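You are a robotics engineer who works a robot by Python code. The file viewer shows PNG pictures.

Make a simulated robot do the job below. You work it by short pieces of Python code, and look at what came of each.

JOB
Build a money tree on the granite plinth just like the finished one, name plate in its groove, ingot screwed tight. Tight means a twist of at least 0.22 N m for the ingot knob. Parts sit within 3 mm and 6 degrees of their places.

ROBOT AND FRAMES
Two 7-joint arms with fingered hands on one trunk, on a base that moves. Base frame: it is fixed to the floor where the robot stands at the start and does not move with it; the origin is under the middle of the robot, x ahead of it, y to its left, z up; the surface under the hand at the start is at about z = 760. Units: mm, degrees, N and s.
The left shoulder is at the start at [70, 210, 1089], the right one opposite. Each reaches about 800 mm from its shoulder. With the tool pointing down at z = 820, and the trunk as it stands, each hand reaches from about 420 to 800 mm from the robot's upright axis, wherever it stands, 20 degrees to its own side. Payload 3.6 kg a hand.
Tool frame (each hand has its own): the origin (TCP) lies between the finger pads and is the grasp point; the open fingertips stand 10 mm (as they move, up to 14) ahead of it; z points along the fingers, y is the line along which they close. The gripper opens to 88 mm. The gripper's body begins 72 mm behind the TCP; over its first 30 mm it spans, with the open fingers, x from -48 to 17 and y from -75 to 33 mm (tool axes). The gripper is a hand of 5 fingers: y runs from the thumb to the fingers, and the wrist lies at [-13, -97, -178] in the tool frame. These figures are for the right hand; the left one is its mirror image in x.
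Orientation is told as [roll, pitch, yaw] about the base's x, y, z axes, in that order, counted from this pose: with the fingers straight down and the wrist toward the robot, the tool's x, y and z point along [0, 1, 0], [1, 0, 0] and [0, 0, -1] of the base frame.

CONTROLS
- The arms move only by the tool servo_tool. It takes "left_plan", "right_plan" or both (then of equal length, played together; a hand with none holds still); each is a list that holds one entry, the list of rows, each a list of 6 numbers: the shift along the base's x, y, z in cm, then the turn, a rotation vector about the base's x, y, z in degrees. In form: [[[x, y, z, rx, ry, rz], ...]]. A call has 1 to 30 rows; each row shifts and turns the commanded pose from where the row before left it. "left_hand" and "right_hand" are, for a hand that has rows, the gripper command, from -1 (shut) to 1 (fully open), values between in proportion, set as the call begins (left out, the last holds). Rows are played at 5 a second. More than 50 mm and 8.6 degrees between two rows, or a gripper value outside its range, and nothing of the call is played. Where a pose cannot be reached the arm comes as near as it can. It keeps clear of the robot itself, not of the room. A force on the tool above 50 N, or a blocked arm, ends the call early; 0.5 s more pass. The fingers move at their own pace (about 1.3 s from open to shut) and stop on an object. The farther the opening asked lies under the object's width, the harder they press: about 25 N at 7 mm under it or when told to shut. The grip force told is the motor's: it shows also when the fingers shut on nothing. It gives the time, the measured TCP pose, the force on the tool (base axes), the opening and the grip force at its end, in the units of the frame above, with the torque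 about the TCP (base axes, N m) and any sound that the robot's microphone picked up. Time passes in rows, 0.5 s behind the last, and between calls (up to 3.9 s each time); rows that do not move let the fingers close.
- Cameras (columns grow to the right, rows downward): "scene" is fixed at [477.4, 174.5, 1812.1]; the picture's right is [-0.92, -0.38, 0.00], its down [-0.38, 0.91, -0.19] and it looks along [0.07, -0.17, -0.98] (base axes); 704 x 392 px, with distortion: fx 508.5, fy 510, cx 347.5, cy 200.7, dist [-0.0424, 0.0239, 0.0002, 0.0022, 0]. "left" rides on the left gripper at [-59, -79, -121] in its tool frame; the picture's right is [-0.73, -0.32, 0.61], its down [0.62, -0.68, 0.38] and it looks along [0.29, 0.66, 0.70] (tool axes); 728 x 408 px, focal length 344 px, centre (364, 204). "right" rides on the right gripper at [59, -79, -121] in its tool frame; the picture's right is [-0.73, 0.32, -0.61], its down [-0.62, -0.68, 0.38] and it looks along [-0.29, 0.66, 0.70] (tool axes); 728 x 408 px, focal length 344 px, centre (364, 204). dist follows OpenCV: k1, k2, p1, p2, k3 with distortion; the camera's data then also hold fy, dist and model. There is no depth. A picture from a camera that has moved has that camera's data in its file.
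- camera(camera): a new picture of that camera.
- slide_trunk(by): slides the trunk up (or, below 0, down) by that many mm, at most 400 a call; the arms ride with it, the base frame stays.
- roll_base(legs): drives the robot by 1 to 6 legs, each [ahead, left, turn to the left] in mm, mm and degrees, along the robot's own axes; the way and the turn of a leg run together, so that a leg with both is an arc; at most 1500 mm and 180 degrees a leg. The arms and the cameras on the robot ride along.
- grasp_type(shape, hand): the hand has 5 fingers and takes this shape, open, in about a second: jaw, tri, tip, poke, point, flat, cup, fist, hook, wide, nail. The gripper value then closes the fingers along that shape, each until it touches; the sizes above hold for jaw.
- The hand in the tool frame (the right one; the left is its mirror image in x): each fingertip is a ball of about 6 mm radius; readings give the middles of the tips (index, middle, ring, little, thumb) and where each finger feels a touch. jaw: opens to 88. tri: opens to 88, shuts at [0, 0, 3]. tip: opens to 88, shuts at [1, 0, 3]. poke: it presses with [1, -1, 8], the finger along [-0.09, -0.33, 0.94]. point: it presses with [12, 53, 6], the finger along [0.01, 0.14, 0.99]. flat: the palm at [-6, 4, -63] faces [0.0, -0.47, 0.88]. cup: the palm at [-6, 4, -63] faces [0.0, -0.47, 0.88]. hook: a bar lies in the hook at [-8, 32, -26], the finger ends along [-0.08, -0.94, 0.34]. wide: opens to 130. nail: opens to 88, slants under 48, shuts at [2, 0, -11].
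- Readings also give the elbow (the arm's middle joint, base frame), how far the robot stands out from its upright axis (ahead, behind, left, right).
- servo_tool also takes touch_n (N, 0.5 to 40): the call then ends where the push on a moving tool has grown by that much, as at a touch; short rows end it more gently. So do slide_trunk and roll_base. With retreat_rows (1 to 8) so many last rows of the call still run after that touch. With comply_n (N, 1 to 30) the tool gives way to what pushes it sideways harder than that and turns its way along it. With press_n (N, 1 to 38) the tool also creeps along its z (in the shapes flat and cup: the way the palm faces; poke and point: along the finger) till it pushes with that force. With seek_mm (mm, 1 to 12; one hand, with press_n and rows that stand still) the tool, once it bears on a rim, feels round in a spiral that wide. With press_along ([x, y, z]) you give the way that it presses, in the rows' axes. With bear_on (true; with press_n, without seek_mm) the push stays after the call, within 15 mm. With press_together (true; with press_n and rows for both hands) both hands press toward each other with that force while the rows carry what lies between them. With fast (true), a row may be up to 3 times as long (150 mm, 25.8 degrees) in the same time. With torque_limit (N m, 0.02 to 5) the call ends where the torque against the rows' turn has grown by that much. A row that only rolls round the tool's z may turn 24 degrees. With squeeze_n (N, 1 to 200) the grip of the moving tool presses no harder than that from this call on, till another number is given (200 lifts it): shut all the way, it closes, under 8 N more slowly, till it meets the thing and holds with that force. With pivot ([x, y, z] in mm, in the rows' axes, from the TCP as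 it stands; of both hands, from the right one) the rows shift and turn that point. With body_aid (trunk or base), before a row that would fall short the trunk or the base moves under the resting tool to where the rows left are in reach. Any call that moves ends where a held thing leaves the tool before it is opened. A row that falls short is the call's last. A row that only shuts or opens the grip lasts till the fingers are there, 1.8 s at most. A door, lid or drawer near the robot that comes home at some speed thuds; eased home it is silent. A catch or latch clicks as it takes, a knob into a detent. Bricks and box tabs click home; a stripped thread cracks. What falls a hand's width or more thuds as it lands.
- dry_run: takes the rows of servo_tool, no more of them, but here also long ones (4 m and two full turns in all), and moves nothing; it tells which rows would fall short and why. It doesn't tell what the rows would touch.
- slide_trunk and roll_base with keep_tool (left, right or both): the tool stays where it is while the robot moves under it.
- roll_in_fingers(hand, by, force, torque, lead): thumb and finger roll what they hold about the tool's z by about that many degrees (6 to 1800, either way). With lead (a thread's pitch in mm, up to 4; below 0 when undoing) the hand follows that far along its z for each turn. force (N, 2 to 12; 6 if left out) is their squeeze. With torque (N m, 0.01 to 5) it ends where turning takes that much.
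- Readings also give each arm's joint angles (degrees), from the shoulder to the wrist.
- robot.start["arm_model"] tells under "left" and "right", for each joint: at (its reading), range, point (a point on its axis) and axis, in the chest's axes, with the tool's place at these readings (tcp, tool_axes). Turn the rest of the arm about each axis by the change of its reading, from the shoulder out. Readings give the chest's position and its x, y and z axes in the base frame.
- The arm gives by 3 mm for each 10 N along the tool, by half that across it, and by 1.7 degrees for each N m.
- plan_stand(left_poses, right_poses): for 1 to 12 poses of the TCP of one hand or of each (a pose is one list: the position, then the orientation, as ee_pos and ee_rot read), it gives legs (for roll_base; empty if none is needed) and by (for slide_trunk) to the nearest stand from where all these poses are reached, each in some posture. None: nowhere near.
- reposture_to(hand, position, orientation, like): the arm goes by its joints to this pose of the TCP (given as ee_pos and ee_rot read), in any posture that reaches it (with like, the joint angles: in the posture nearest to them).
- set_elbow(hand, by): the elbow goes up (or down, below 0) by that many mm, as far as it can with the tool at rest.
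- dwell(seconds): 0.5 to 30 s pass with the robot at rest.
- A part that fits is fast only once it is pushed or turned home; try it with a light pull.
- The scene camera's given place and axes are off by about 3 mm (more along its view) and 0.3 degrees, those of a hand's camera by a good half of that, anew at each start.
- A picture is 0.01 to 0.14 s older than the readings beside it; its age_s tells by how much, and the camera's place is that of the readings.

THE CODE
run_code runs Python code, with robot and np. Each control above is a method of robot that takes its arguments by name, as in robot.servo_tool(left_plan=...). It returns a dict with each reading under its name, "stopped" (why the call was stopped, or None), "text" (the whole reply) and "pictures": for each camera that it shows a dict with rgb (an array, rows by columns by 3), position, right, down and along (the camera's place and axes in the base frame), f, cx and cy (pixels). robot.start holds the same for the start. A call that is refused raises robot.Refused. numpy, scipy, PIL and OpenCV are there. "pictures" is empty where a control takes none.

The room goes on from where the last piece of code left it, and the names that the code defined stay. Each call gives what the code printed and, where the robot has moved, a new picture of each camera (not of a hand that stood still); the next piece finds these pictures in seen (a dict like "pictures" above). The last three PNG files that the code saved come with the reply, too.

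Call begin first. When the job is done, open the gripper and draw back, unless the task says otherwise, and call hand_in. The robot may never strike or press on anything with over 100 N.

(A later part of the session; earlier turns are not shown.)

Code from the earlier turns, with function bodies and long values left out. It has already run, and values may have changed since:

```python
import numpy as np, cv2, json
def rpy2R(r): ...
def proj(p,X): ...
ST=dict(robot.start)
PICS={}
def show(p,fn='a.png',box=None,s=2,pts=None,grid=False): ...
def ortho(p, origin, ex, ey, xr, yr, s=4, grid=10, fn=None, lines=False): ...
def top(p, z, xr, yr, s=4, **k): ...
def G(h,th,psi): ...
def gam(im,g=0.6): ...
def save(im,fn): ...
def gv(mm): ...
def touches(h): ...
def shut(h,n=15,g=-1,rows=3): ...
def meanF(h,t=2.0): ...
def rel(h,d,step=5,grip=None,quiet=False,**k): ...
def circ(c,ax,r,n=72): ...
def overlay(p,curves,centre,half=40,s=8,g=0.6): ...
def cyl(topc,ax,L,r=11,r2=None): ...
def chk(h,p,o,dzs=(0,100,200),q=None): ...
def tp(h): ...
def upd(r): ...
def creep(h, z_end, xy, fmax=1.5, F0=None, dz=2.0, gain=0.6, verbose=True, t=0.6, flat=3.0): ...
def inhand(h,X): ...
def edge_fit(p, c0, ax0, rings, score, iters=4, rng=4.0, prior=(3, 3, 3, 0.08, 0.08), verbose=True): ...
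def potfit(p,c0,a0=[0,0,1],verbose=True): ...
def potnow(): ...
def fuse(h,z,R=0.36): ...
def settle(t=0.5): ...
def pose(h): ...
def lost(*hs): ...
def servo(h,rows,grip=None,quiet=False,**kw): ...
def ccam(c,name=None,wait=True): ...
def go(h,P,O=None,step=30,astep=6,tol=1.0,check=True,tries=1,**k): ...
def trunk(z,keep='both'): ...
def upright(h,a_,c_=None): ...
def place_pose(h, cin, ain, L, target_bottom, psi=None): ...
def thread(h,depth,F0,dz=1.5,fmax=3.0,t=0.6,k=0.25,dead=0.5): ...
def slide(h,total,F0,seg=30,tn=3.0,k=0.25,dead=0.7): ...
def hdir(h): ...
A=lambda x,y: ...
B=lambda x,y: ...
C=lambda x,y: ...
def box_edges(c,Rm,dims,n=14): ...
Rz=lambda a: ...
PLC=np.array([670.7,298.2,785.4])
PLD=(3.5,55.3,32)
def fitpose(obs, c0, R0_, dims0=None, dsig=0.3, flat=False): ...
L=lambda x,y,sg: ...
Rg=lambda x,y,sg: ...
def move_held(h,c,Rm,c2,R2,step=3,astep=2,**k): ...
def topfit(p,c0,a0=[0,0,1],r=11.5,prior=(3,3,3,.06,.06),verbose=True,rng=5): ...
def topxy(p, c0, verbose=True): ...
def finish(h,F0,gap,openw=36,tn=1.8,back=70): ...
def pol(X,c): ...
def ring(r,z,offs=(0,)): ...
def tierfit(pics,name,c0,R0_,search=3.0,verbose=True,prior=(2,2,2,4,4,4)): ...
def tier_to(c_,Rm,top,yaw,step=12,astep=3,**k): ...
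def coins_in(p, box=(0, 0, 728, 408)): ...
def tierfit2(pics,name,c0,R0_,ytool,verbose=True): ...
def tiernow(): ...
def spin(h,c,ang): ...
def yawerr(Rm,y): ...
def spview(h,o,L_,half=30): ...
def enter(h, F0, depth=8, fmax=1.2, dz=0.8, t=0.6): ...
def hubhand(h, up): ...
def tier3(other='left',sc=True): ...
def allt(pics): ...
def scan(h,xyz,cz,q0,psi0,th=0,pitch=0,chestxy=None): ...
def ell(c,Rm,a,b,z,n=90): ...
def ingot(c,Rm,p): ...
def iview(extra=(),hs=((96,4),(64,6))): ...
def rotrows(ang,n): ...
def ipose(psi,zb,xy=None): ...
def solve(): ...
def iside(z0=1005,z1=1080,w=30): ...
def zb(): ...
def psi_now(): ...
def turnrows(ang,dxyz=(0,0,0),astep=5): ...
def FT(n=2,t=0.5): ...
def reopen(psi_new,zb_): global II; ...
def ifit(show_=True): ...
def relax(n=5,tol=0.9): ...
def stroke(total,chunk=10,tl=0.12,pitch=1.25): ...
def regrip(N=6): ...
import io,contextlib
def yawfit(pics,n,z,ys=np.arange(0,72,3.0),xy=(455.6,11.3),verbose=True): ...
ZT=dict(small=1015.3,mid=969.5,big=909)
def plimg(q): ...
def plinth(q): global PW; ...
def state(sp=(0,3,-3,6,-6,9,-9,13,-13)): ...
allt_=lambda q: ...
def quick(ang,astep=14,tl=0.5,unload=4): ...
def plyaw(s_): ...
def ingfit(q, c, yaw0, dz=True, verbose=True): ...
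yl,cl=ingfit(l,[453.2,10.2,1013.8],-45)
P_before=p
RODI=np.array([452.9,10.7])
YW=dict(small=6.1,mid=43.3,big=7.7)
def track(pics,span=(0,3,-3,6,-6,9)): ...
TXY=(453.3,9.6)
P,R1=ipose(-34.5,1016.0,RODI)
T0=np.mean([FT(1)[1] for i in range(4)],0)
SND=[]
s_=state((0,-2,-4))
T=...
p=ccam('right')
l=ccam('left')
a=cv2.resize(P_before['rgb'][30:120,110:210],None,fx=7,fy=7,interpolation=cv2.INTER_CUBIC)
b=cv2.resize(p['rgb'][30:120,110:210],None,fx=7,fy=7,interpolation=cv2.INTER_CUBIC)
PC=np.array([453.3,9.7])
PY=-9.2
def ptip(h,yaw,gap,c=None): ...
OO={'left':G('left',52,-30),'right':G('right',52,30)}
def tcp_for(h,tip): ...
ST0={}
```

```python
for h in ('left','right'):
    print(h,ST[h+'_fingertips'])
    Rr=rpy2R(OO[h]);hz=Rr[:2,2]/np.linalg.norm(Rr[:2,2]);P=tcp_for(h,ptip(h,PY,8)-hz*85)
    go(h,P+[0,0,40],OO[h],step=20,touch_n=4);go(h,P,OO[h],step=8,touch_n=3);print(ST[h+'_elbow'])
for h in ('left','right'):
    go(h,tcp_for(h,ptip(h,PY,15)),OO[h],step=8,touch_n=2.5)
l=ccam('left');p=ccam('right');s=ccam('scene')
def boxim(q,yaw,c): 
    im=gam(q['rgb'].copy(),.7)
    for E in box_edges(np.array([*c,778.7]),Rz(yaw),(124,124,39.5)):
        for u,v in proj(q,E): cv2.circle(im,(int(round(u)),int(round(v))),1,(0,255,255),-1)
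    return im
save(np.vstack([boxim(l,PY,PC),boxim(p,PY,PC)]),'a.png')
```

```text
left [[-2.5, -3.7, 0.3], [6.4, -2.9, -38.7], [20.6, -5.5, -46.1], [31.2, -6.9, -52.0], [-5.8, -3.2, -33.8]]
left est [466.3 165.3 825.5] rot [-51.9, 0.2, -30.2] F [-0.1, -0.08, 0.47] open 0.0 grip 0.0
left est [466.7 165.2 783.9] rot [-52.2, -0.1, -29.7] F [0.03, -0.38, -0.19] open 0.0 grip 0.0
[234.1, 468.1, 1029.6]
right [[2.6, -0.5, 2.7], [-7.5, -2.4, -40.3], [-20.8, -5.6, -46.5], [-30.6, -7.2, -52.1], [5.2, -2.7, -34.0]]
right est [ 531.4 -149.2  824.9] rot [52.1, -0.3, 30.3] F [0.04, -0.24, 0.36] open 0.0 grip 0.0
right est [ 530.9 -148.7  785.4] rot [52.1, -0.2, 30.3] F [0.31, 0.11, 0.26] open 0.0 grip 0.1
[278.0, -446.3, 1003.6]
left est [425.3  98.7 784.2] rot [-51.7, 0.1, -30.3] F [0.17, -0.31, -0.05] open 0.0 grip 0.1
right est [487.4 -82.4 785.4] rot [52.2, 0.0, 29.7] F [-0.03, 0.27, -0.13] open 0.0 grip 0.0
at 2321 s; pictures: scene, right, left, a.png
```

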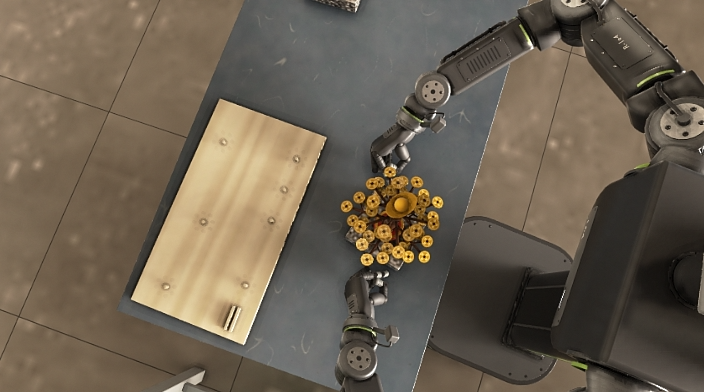

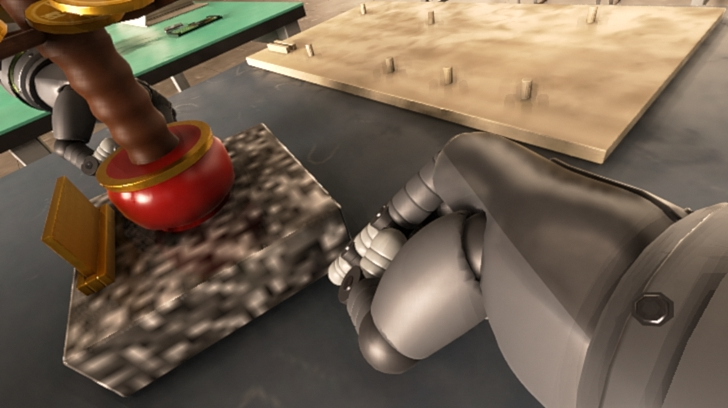

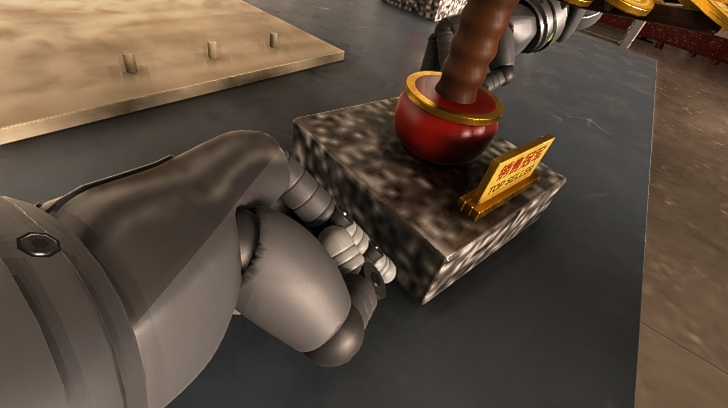

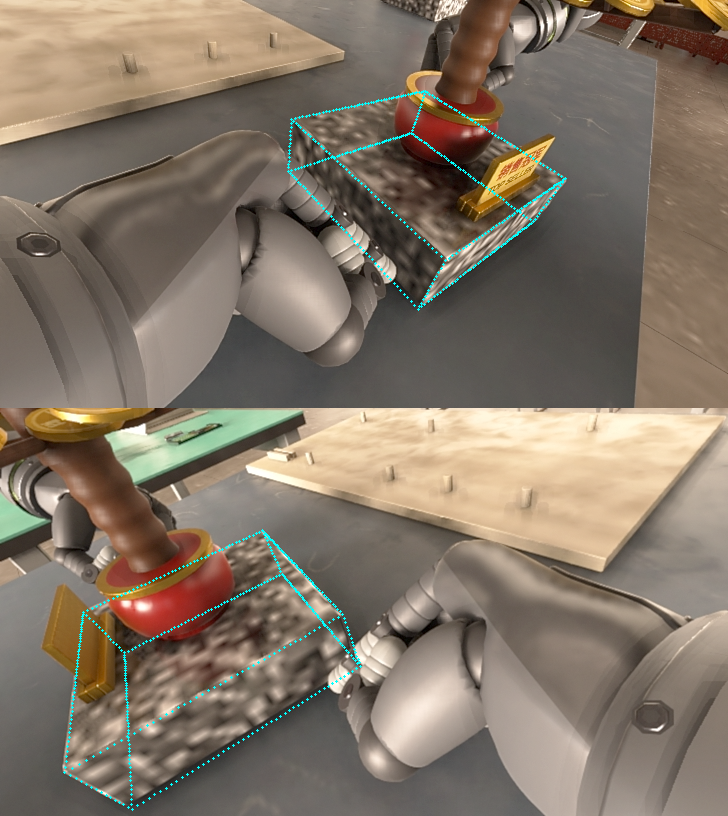

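```python
def scene_state(sp=(0,2,4,-2)):
    global TXY
    s=ccam('scene');y=yawfit([s],'big',909,ys=[YW['big']+d for d in sp],xy=TXY,verbose=False);YW['big']+=(y-YW['big']+36)%72-36
    with contextlib.redirect_stdout(io.StringIO()): c,Rm=tierfit([s],'big',[*TXY,909],Rz(YW['big']),3.0,prior=(1.5,1.5,.5,1,1,4))
    TXY=tuple(c[:2]);return YW['big'],c[:2]
print(scene_state())
n_in=Rz(PY)[:2,:2]@np.array([0,1.])
for h,sg in (('left',-1),('right',1)):
    r=rel(h,[*(sg*n_in*20),0],1.2,touch_n=1.2,quiet=True);print(h,r['stopped'],pose(h)[0],r[h+'_wrist_force']);touches(h)
print(scene_state())
def couple(ang,shift,n=8):
    c=np.array(TXY);pl={}
    for h in ('left','right'):
        p0,Ra=pose(h);tip=(p0+Ra@np.array(ST[h+'_fingertips'][0]))[:2];d=c+Rz(ang)[:2,:2]@(tip-c)+shift-tip;pl[h]=[[float(d[0]/10/n),float(d[1]/10/n),0,0,0,0]]*n
    r=upd(robot.servo_tool(left_plan=[pl['left']],right_plan=[pl['right']],touch_n=12));lost();settle()
    print(r['stopped'],r['left_wrist_force'],r['right_wrist_force'],scene_state());return r
for k in range(2):
    r=couple(3.0,np.array([0.5,0.2]))
    if r['stopped']: break
```

```text
(np.float64(7.644233147924152), array([453.38,   9.85]))
left stopped in row 11 (left hand): the force on the tool changed by as much as was asked; the commanded pose now lies on the row's line, as far along as the tool got [424.   88.1 785.3] [-0.2, 0.8, 0.2]
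left_touch: [[-3.5, 0.5, 7.2], -, -, -, -]
right stopped in row 16 (right hand): the force on the tool changed by as much as was asked; the commanded pose now lies on the row's line, as far along as the tool got [489.5 -67.1 785.5] [-0.6, -1.0, 0.7]
right_touch: [[4.1, 2.1, 8.7], -, -, -, -]
(np.float64(7.6501066608578485), array([453.43,   9.84]))
None [1.0, 4.0, 0.6] [-3.9, -4.8, -1.5] (np.float64(7.6612584747170205), array([453.43,   9.84]))
None [0.2, 7.9, 1.9] [-5.3, -10.1, 1.0] (np.float64(10.808401733782087), array([454.94,  10.4 ]))
at 2335 s; pictures: scene, right, left
```

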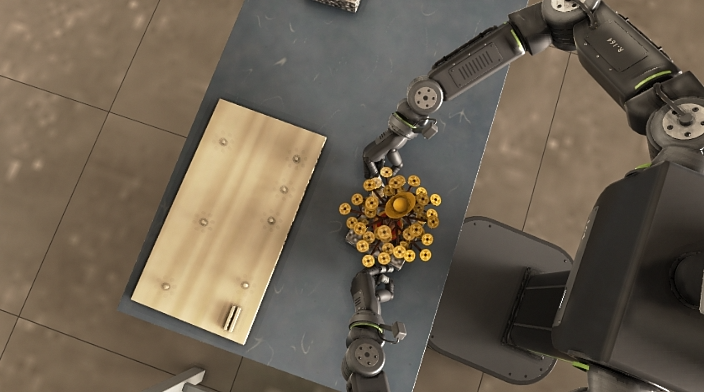

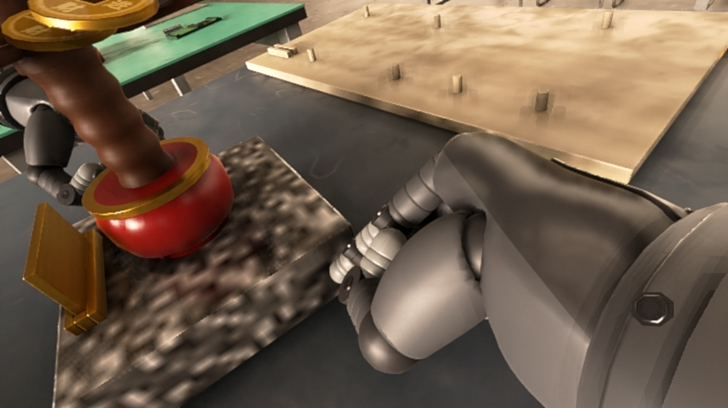

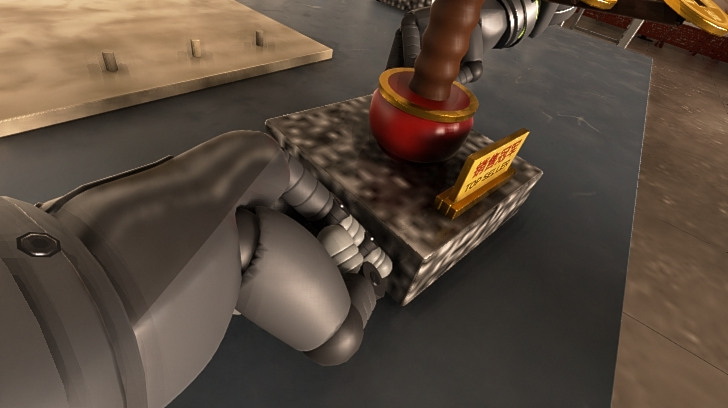

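```python
for k in range(7):
    e=21.05-YW['big']
    if e<0.5: break
    a=min(3.0,e*0.9);sh=np.clip((np.array([455.7,10.5])-np.array(TXY))*0.5,-.8,.8)+[-0.3,0]
    r=couple(a,sh)
    if r['stopped']: break
n_in=Rz(4)[:2,:2]@np.array([0,1.])
r=upd(robot.servo_tool(left_plan=[[[float(n_in[0]*.2),float(n_in[1]*.2),0,0,0,0]]*8],right_plan=[[[float(-n_in[0]*.2),float(-n_in[1]*.2),0,0,0,0]]*8]));lost();settle()
print(scene_state())
l=ccam('left');p=ccam('right');save(np.vstack([boxim(l,4.2,np.array(TXY)),boxim(p,4.2,np.array(TXY))]),'a.png')
```

```text
None [2.8, 5.8, 1.1] [-1.6, -8.6, 0.1] (np.float64(14.54610067586351), array([455.75,  11.9 ]))
None [0.2, 13.0, 1.0] [1.5, -8.7, -1.5] (np.float64(16.91152622120512), array([455.64,  11.44]))
None [3.2, 5.1, -1.8] [-1.9, -1.6, 0.3] (np.float64(19.03031063968159), array([454.58,  10.65]))
None [-1.4, 8.6, 3.0] [0.4, -2.8, -1.9] (np.float64(19.033076703343145), array([454.57,  10.64]))
None [-4.9, 16.6, 3.2] [1.1, -4.6, 0.2] (np.float64(20.22732145072499), array([455.27,   9.29]))
None [-4.9, 14.7, 4.3] [1.3, -7.5, -1.3] (np.float64(20.868790828083203), array([455.62,   8.89]))
(np.float64(20.86762333722557), array([455.62,   8.88]))
at 2358 s; pictures: scene, right, left, a.png
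```

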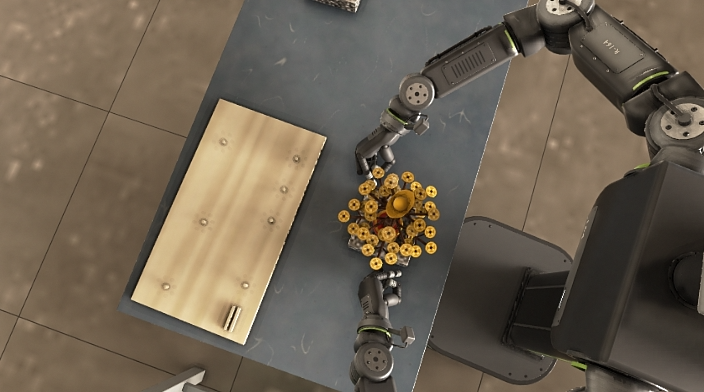

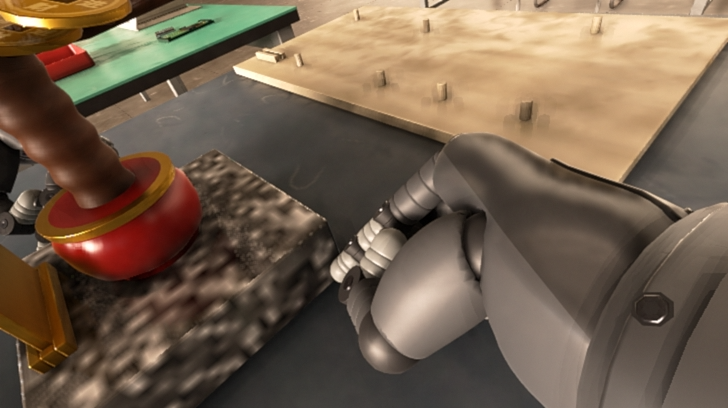

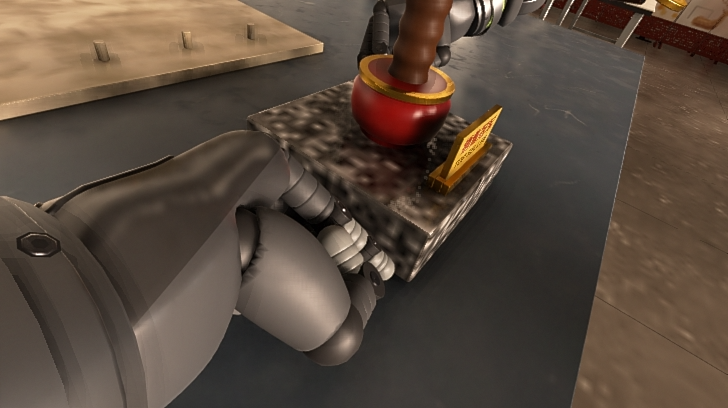

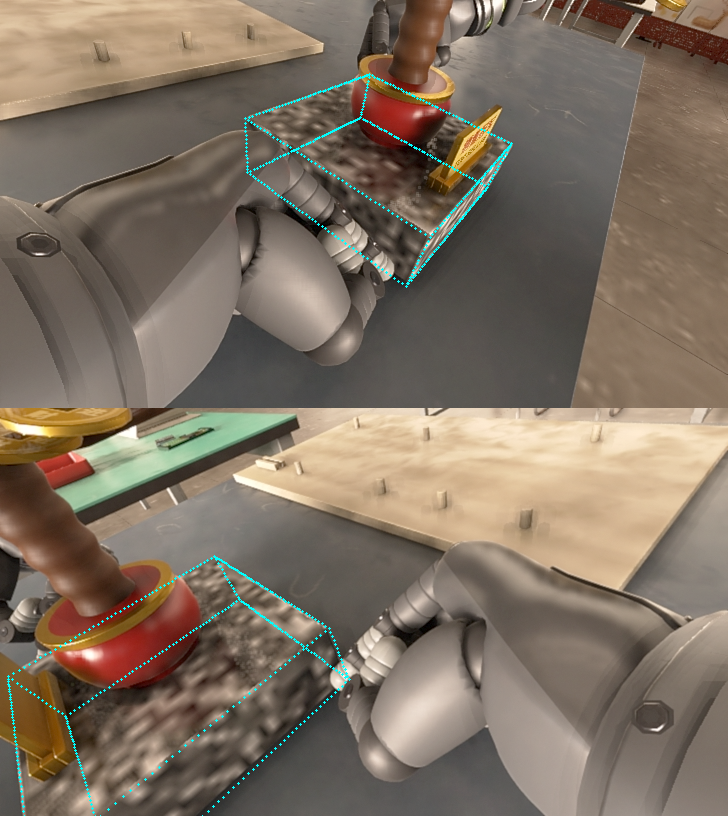

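```python
for h in ('left','right'):
    r=rel(h,-hdir(h)*95+[0,0,8],10,quiet=True,touch_n=3);assert not r['stopped']
    r=rel(h,-hdir(h)*20+[0,0,90],15,quiet=True,touch_n=4);assert not r['stopped']
settle()
l=ccam('left');p=ccam('right');s=ccam('scene')
YW=dict(small=19.5,mid=56.5,big=21.0)
for q,nm in ((s,'scene'),(l,'left'),(p,'right')):
    print(nm)
    for n in ZT:
        try: yawfit([q],n,ZT[n]-(.8 if n=='small' else 0),ys=[YW[n]-2,YW[n],YW[n]+2],xy=TXY)
        except Exception as ex: print(n,'not seen')
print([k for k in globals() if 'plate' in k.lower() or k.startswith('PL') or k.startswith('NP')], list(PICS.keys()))
show(l,'a.png',(380,100,728,408),3)
```

```text
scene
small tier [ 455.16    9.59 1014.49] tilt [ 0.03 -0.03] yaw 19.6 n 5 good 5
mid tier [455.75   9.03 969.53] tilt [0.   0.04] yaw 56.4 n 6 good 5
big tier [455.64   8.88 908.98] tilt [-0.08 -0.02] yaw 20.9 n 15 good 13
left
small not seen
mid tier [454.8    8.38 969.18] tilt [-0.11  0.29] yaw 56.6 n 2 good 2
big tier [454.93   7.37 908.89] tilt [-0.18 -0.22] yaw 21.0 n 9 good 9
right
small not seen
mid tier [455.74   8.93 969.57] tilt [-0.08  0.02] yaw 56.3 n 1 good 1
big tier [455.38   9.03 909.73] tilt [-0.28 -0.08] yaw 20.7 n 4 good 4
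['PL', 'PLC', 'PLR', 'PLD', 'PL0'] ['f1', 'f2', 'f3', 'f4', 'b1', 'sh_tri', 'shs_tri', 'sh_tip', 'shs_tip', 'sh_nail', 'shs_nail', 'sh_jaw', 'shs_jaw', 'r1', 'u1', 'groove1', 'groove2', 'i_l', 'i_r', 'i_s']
at 2377 s; pictures: scene, right, left, a.png
```

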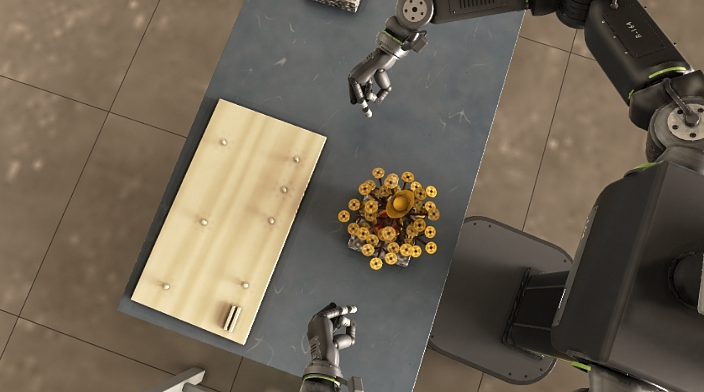

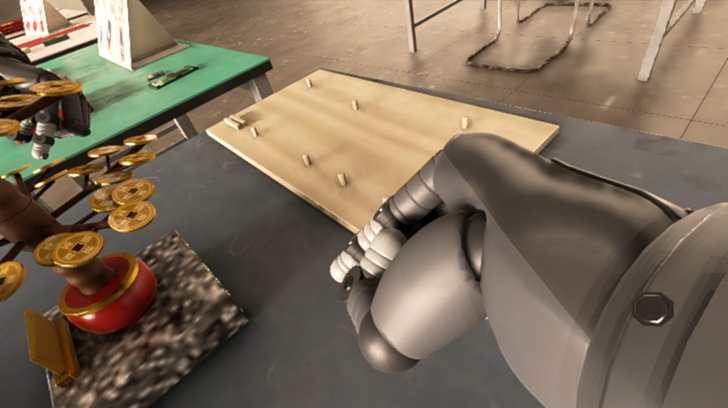

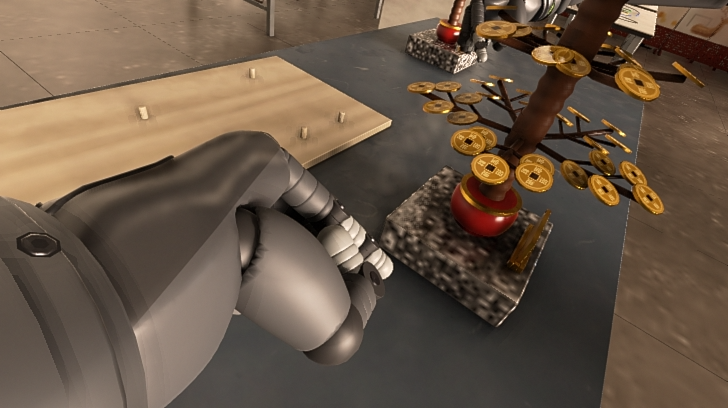

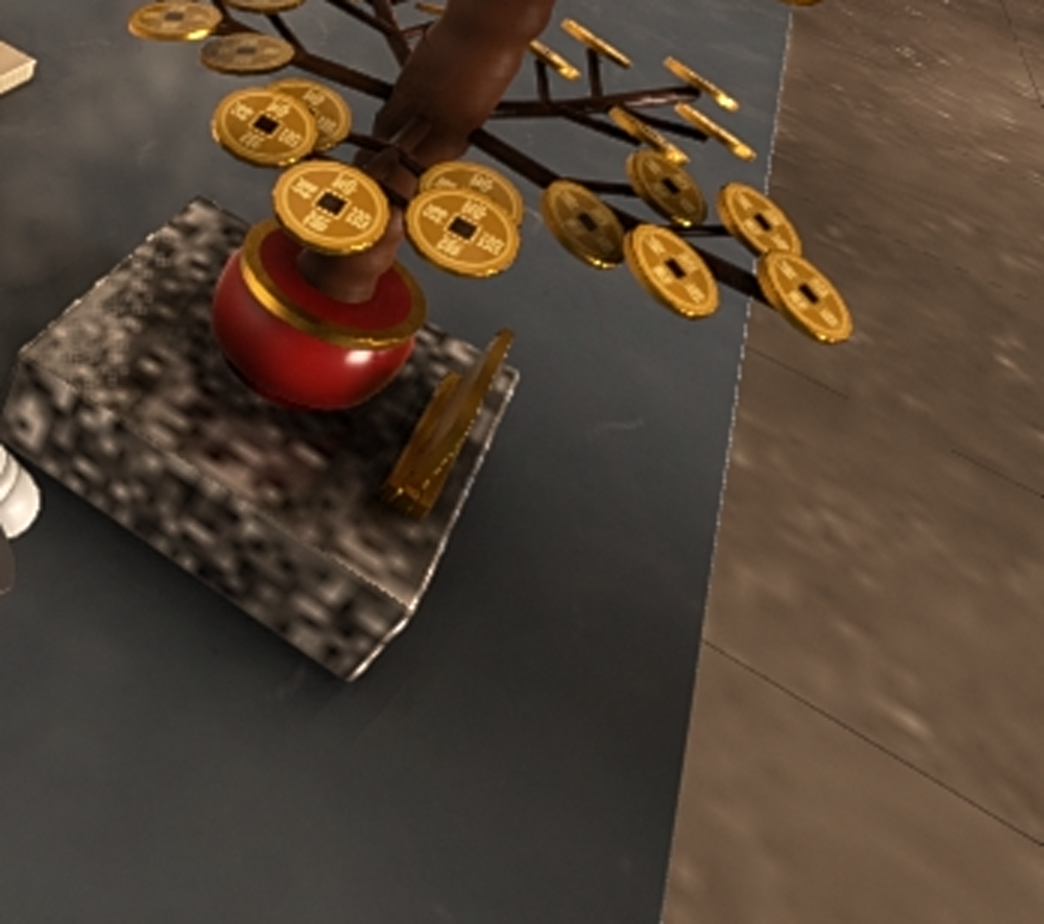

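```python
print(PLC,PLD)
go('left',[415,150,860],G('left',52,-8),step=12,astep=4,touch_n=4)
l=ccam('left');print(l['position'])
Rp=Rz(4.0);c0=np.array([454.9,7.9,0]);
a=ortho(l,c0+Rp@[-48,0,0],Rp@[0,-1,0],[0,0,1],(-45,45),(785,845),8,grid=5)
q=PICS['f3'];Rq=Rz(4.2);b=ortho(q,np.array([771,-476,0])+Rq@[-48,0,0],Rq@[0,-1,0],[0,0,1],(-45,45),(785,845),8,grid=5)
save(np.hstack([gam(a),gam(b)]),'a.png');show(l,'b.png',(380,100,728,408),3)
```

```text
[670.7 298.2 785.4] (3.5, 55.3, 32)
left est [414.7 149.9 860.5] rot [-51.9, 0.3, -8.3] F [0.17, 0.07, 0.23] open 0.0 grip 0.1
[343.55 217.42 982.8 ]
at 2383 s; pictures: scene, left, a.png, b.png
```

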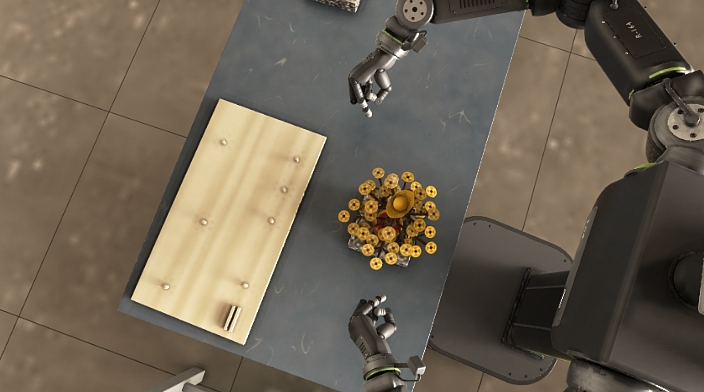

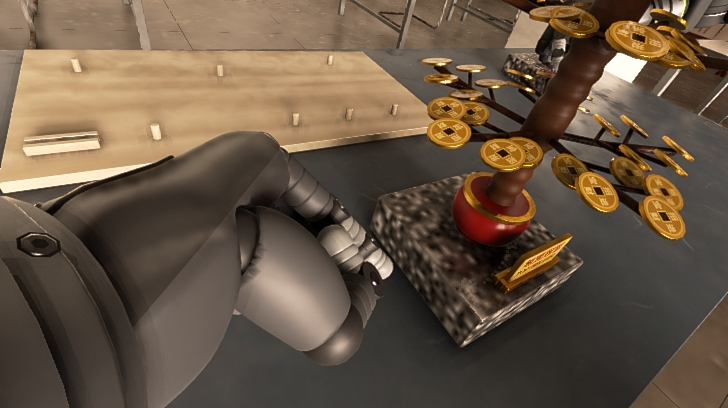

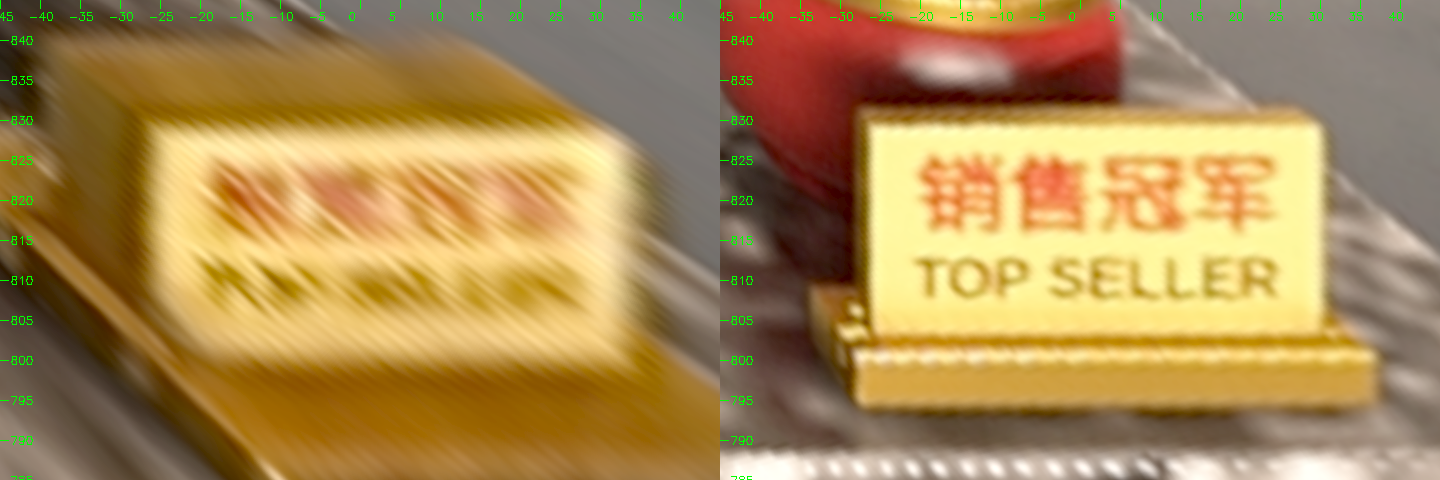

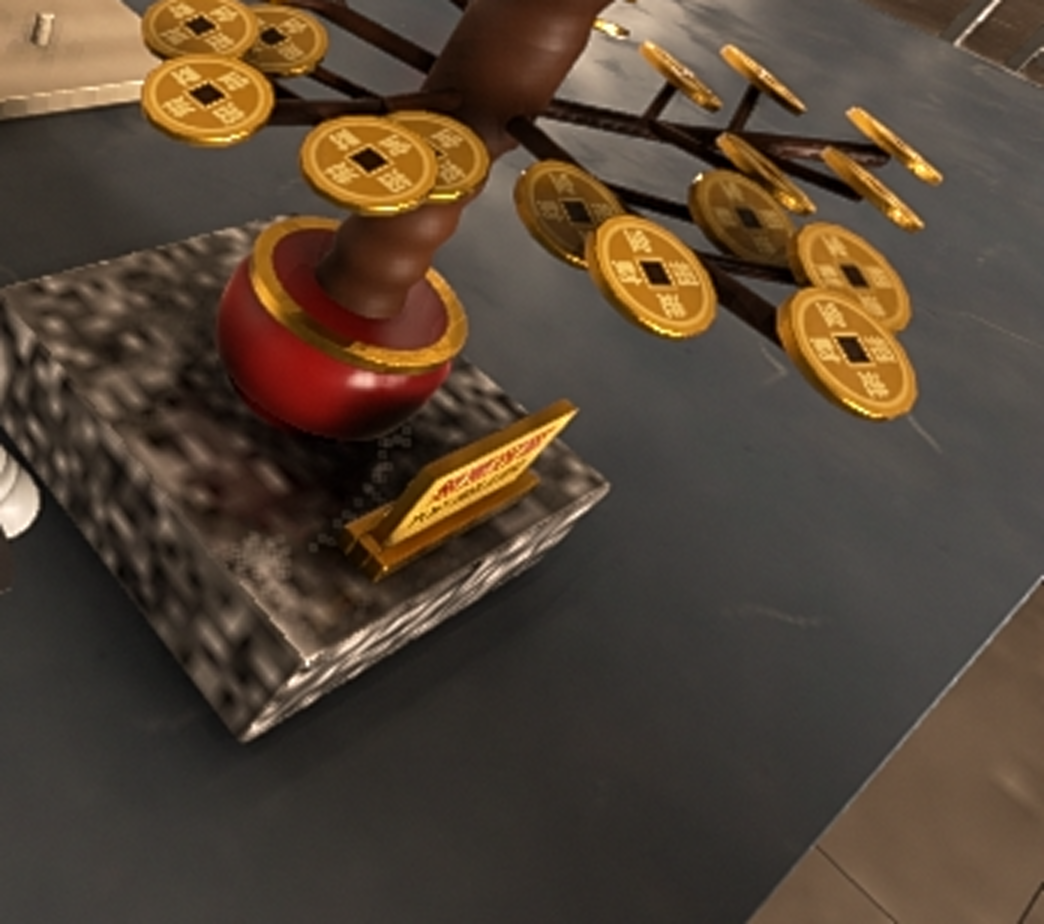

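```python
go('left',[450,235,900],None,step=15);go('left',[480,270,1000],[-25,0,-25],step=20,astep=5)
go('right',[540,-215,960],None,step=15);go('right',[520,-235,1010],[25,-10,35],step=20,astep=5)
for h in ('left','right'):
    upd(robot.grasp_type(shape='jaw',hand=h));servo(h,[[0]*6]*5,grip=1,squeeze_n=200,quiet=True)
s0=ccam('scene');r=upd(robot.dwell(seconds=20));s=ccam('scene')
for n in ZT: yawfit([s],n,ZT[n]-(.8 if n=='small' else 0),ys=[YW[n]-2,YW[n],YW[n]+2],xy=TXY)
print(ST['left_opening'],ST['right_opening'],pose('left')[0],pose('right')[0])
a=[gam(top(q,1043,(405,505),(-41,59),6,grid=10)) for q in (s0,s)];save(np.hstack(a),'a.png')
s_first=robot.start['pictures']['scene']
save(np.vstack([s_first['rgb'],s['rgb']]),'b.png')
```

```text
left est [449.7 234.5 899.2] rot [-51.9, 0.5, -8.3] F [0.18, -0.14, 0.0] open 0.0 grip 0.1
left est [ 479.6  270.  1000. ] rot [-24.9, -0.2, -24.7] F [-0.09, -0.15, -0.01] open 0.0 grip 0.0
right est [ 540.1 -214.7  959.7] rot [52.1, 0.0, 29.7] F [-0.03, 0.14, -0.36] open 0.0 grip 0.1
right est [ 519.8 -234.7 1010.4] rot [25.2, -9.9, 35.1] F [0.26, 0.39, 0.23] open 0.0 grip 0.0
small tier [ 455.16    9.6  1014.49] tilt [ 0.03 -0.03] yaw 19.6 n 5 good 5
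mid tier [455.74   9.04 969.54] tilt [0.02 0.04] yaw 56.4 n 6 good 5
big tier [455.63   8.89 908.99] tilt [-0.1  -0.03] yaw 20.9 n 15 good 13
81.6 87.4 [ 479.63  269.9  1000.07] [ 519.76 -234.71 1010.44]
at 2422 s; pictures: scene, right, left, a.png, b.png
```

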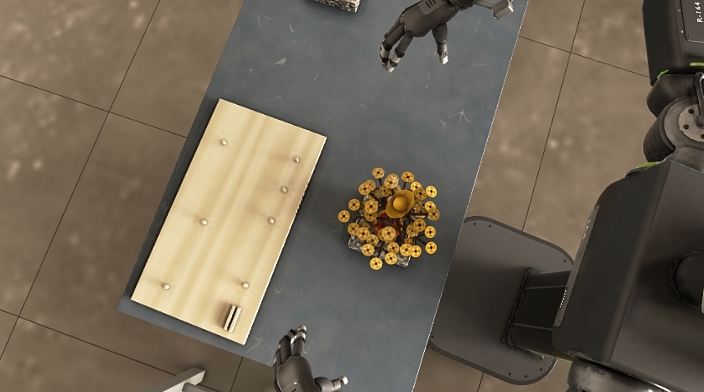

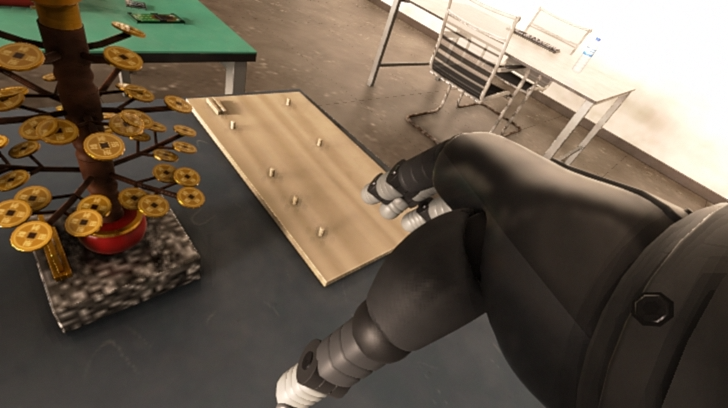

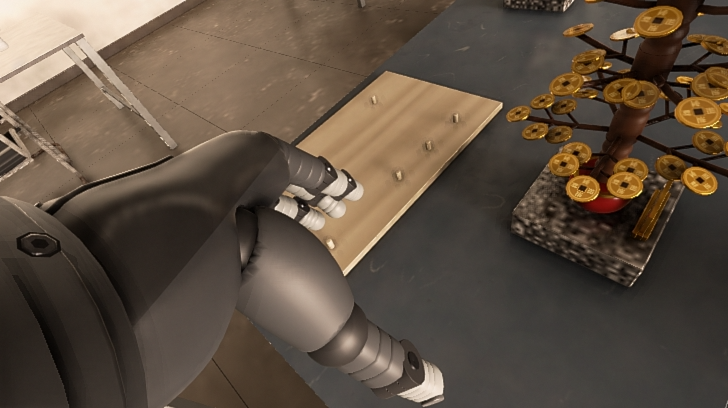

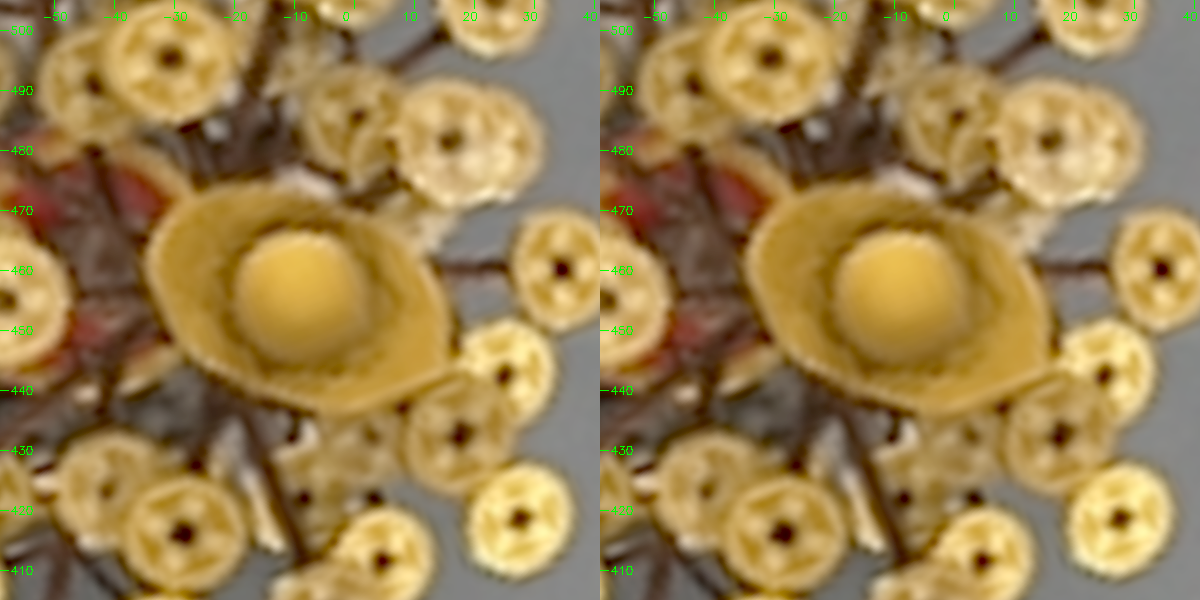

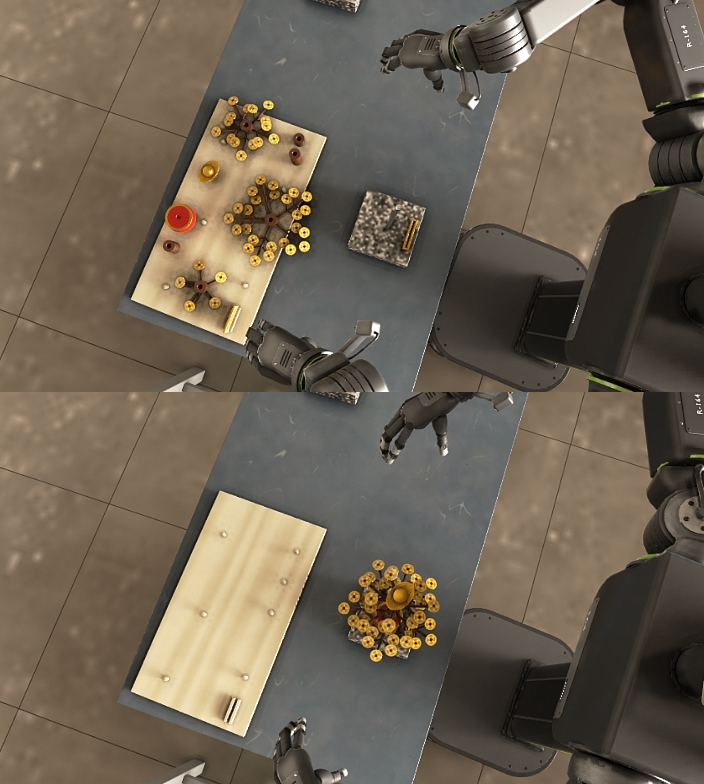

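Request:
hand_in()

```text
Handed in.
```

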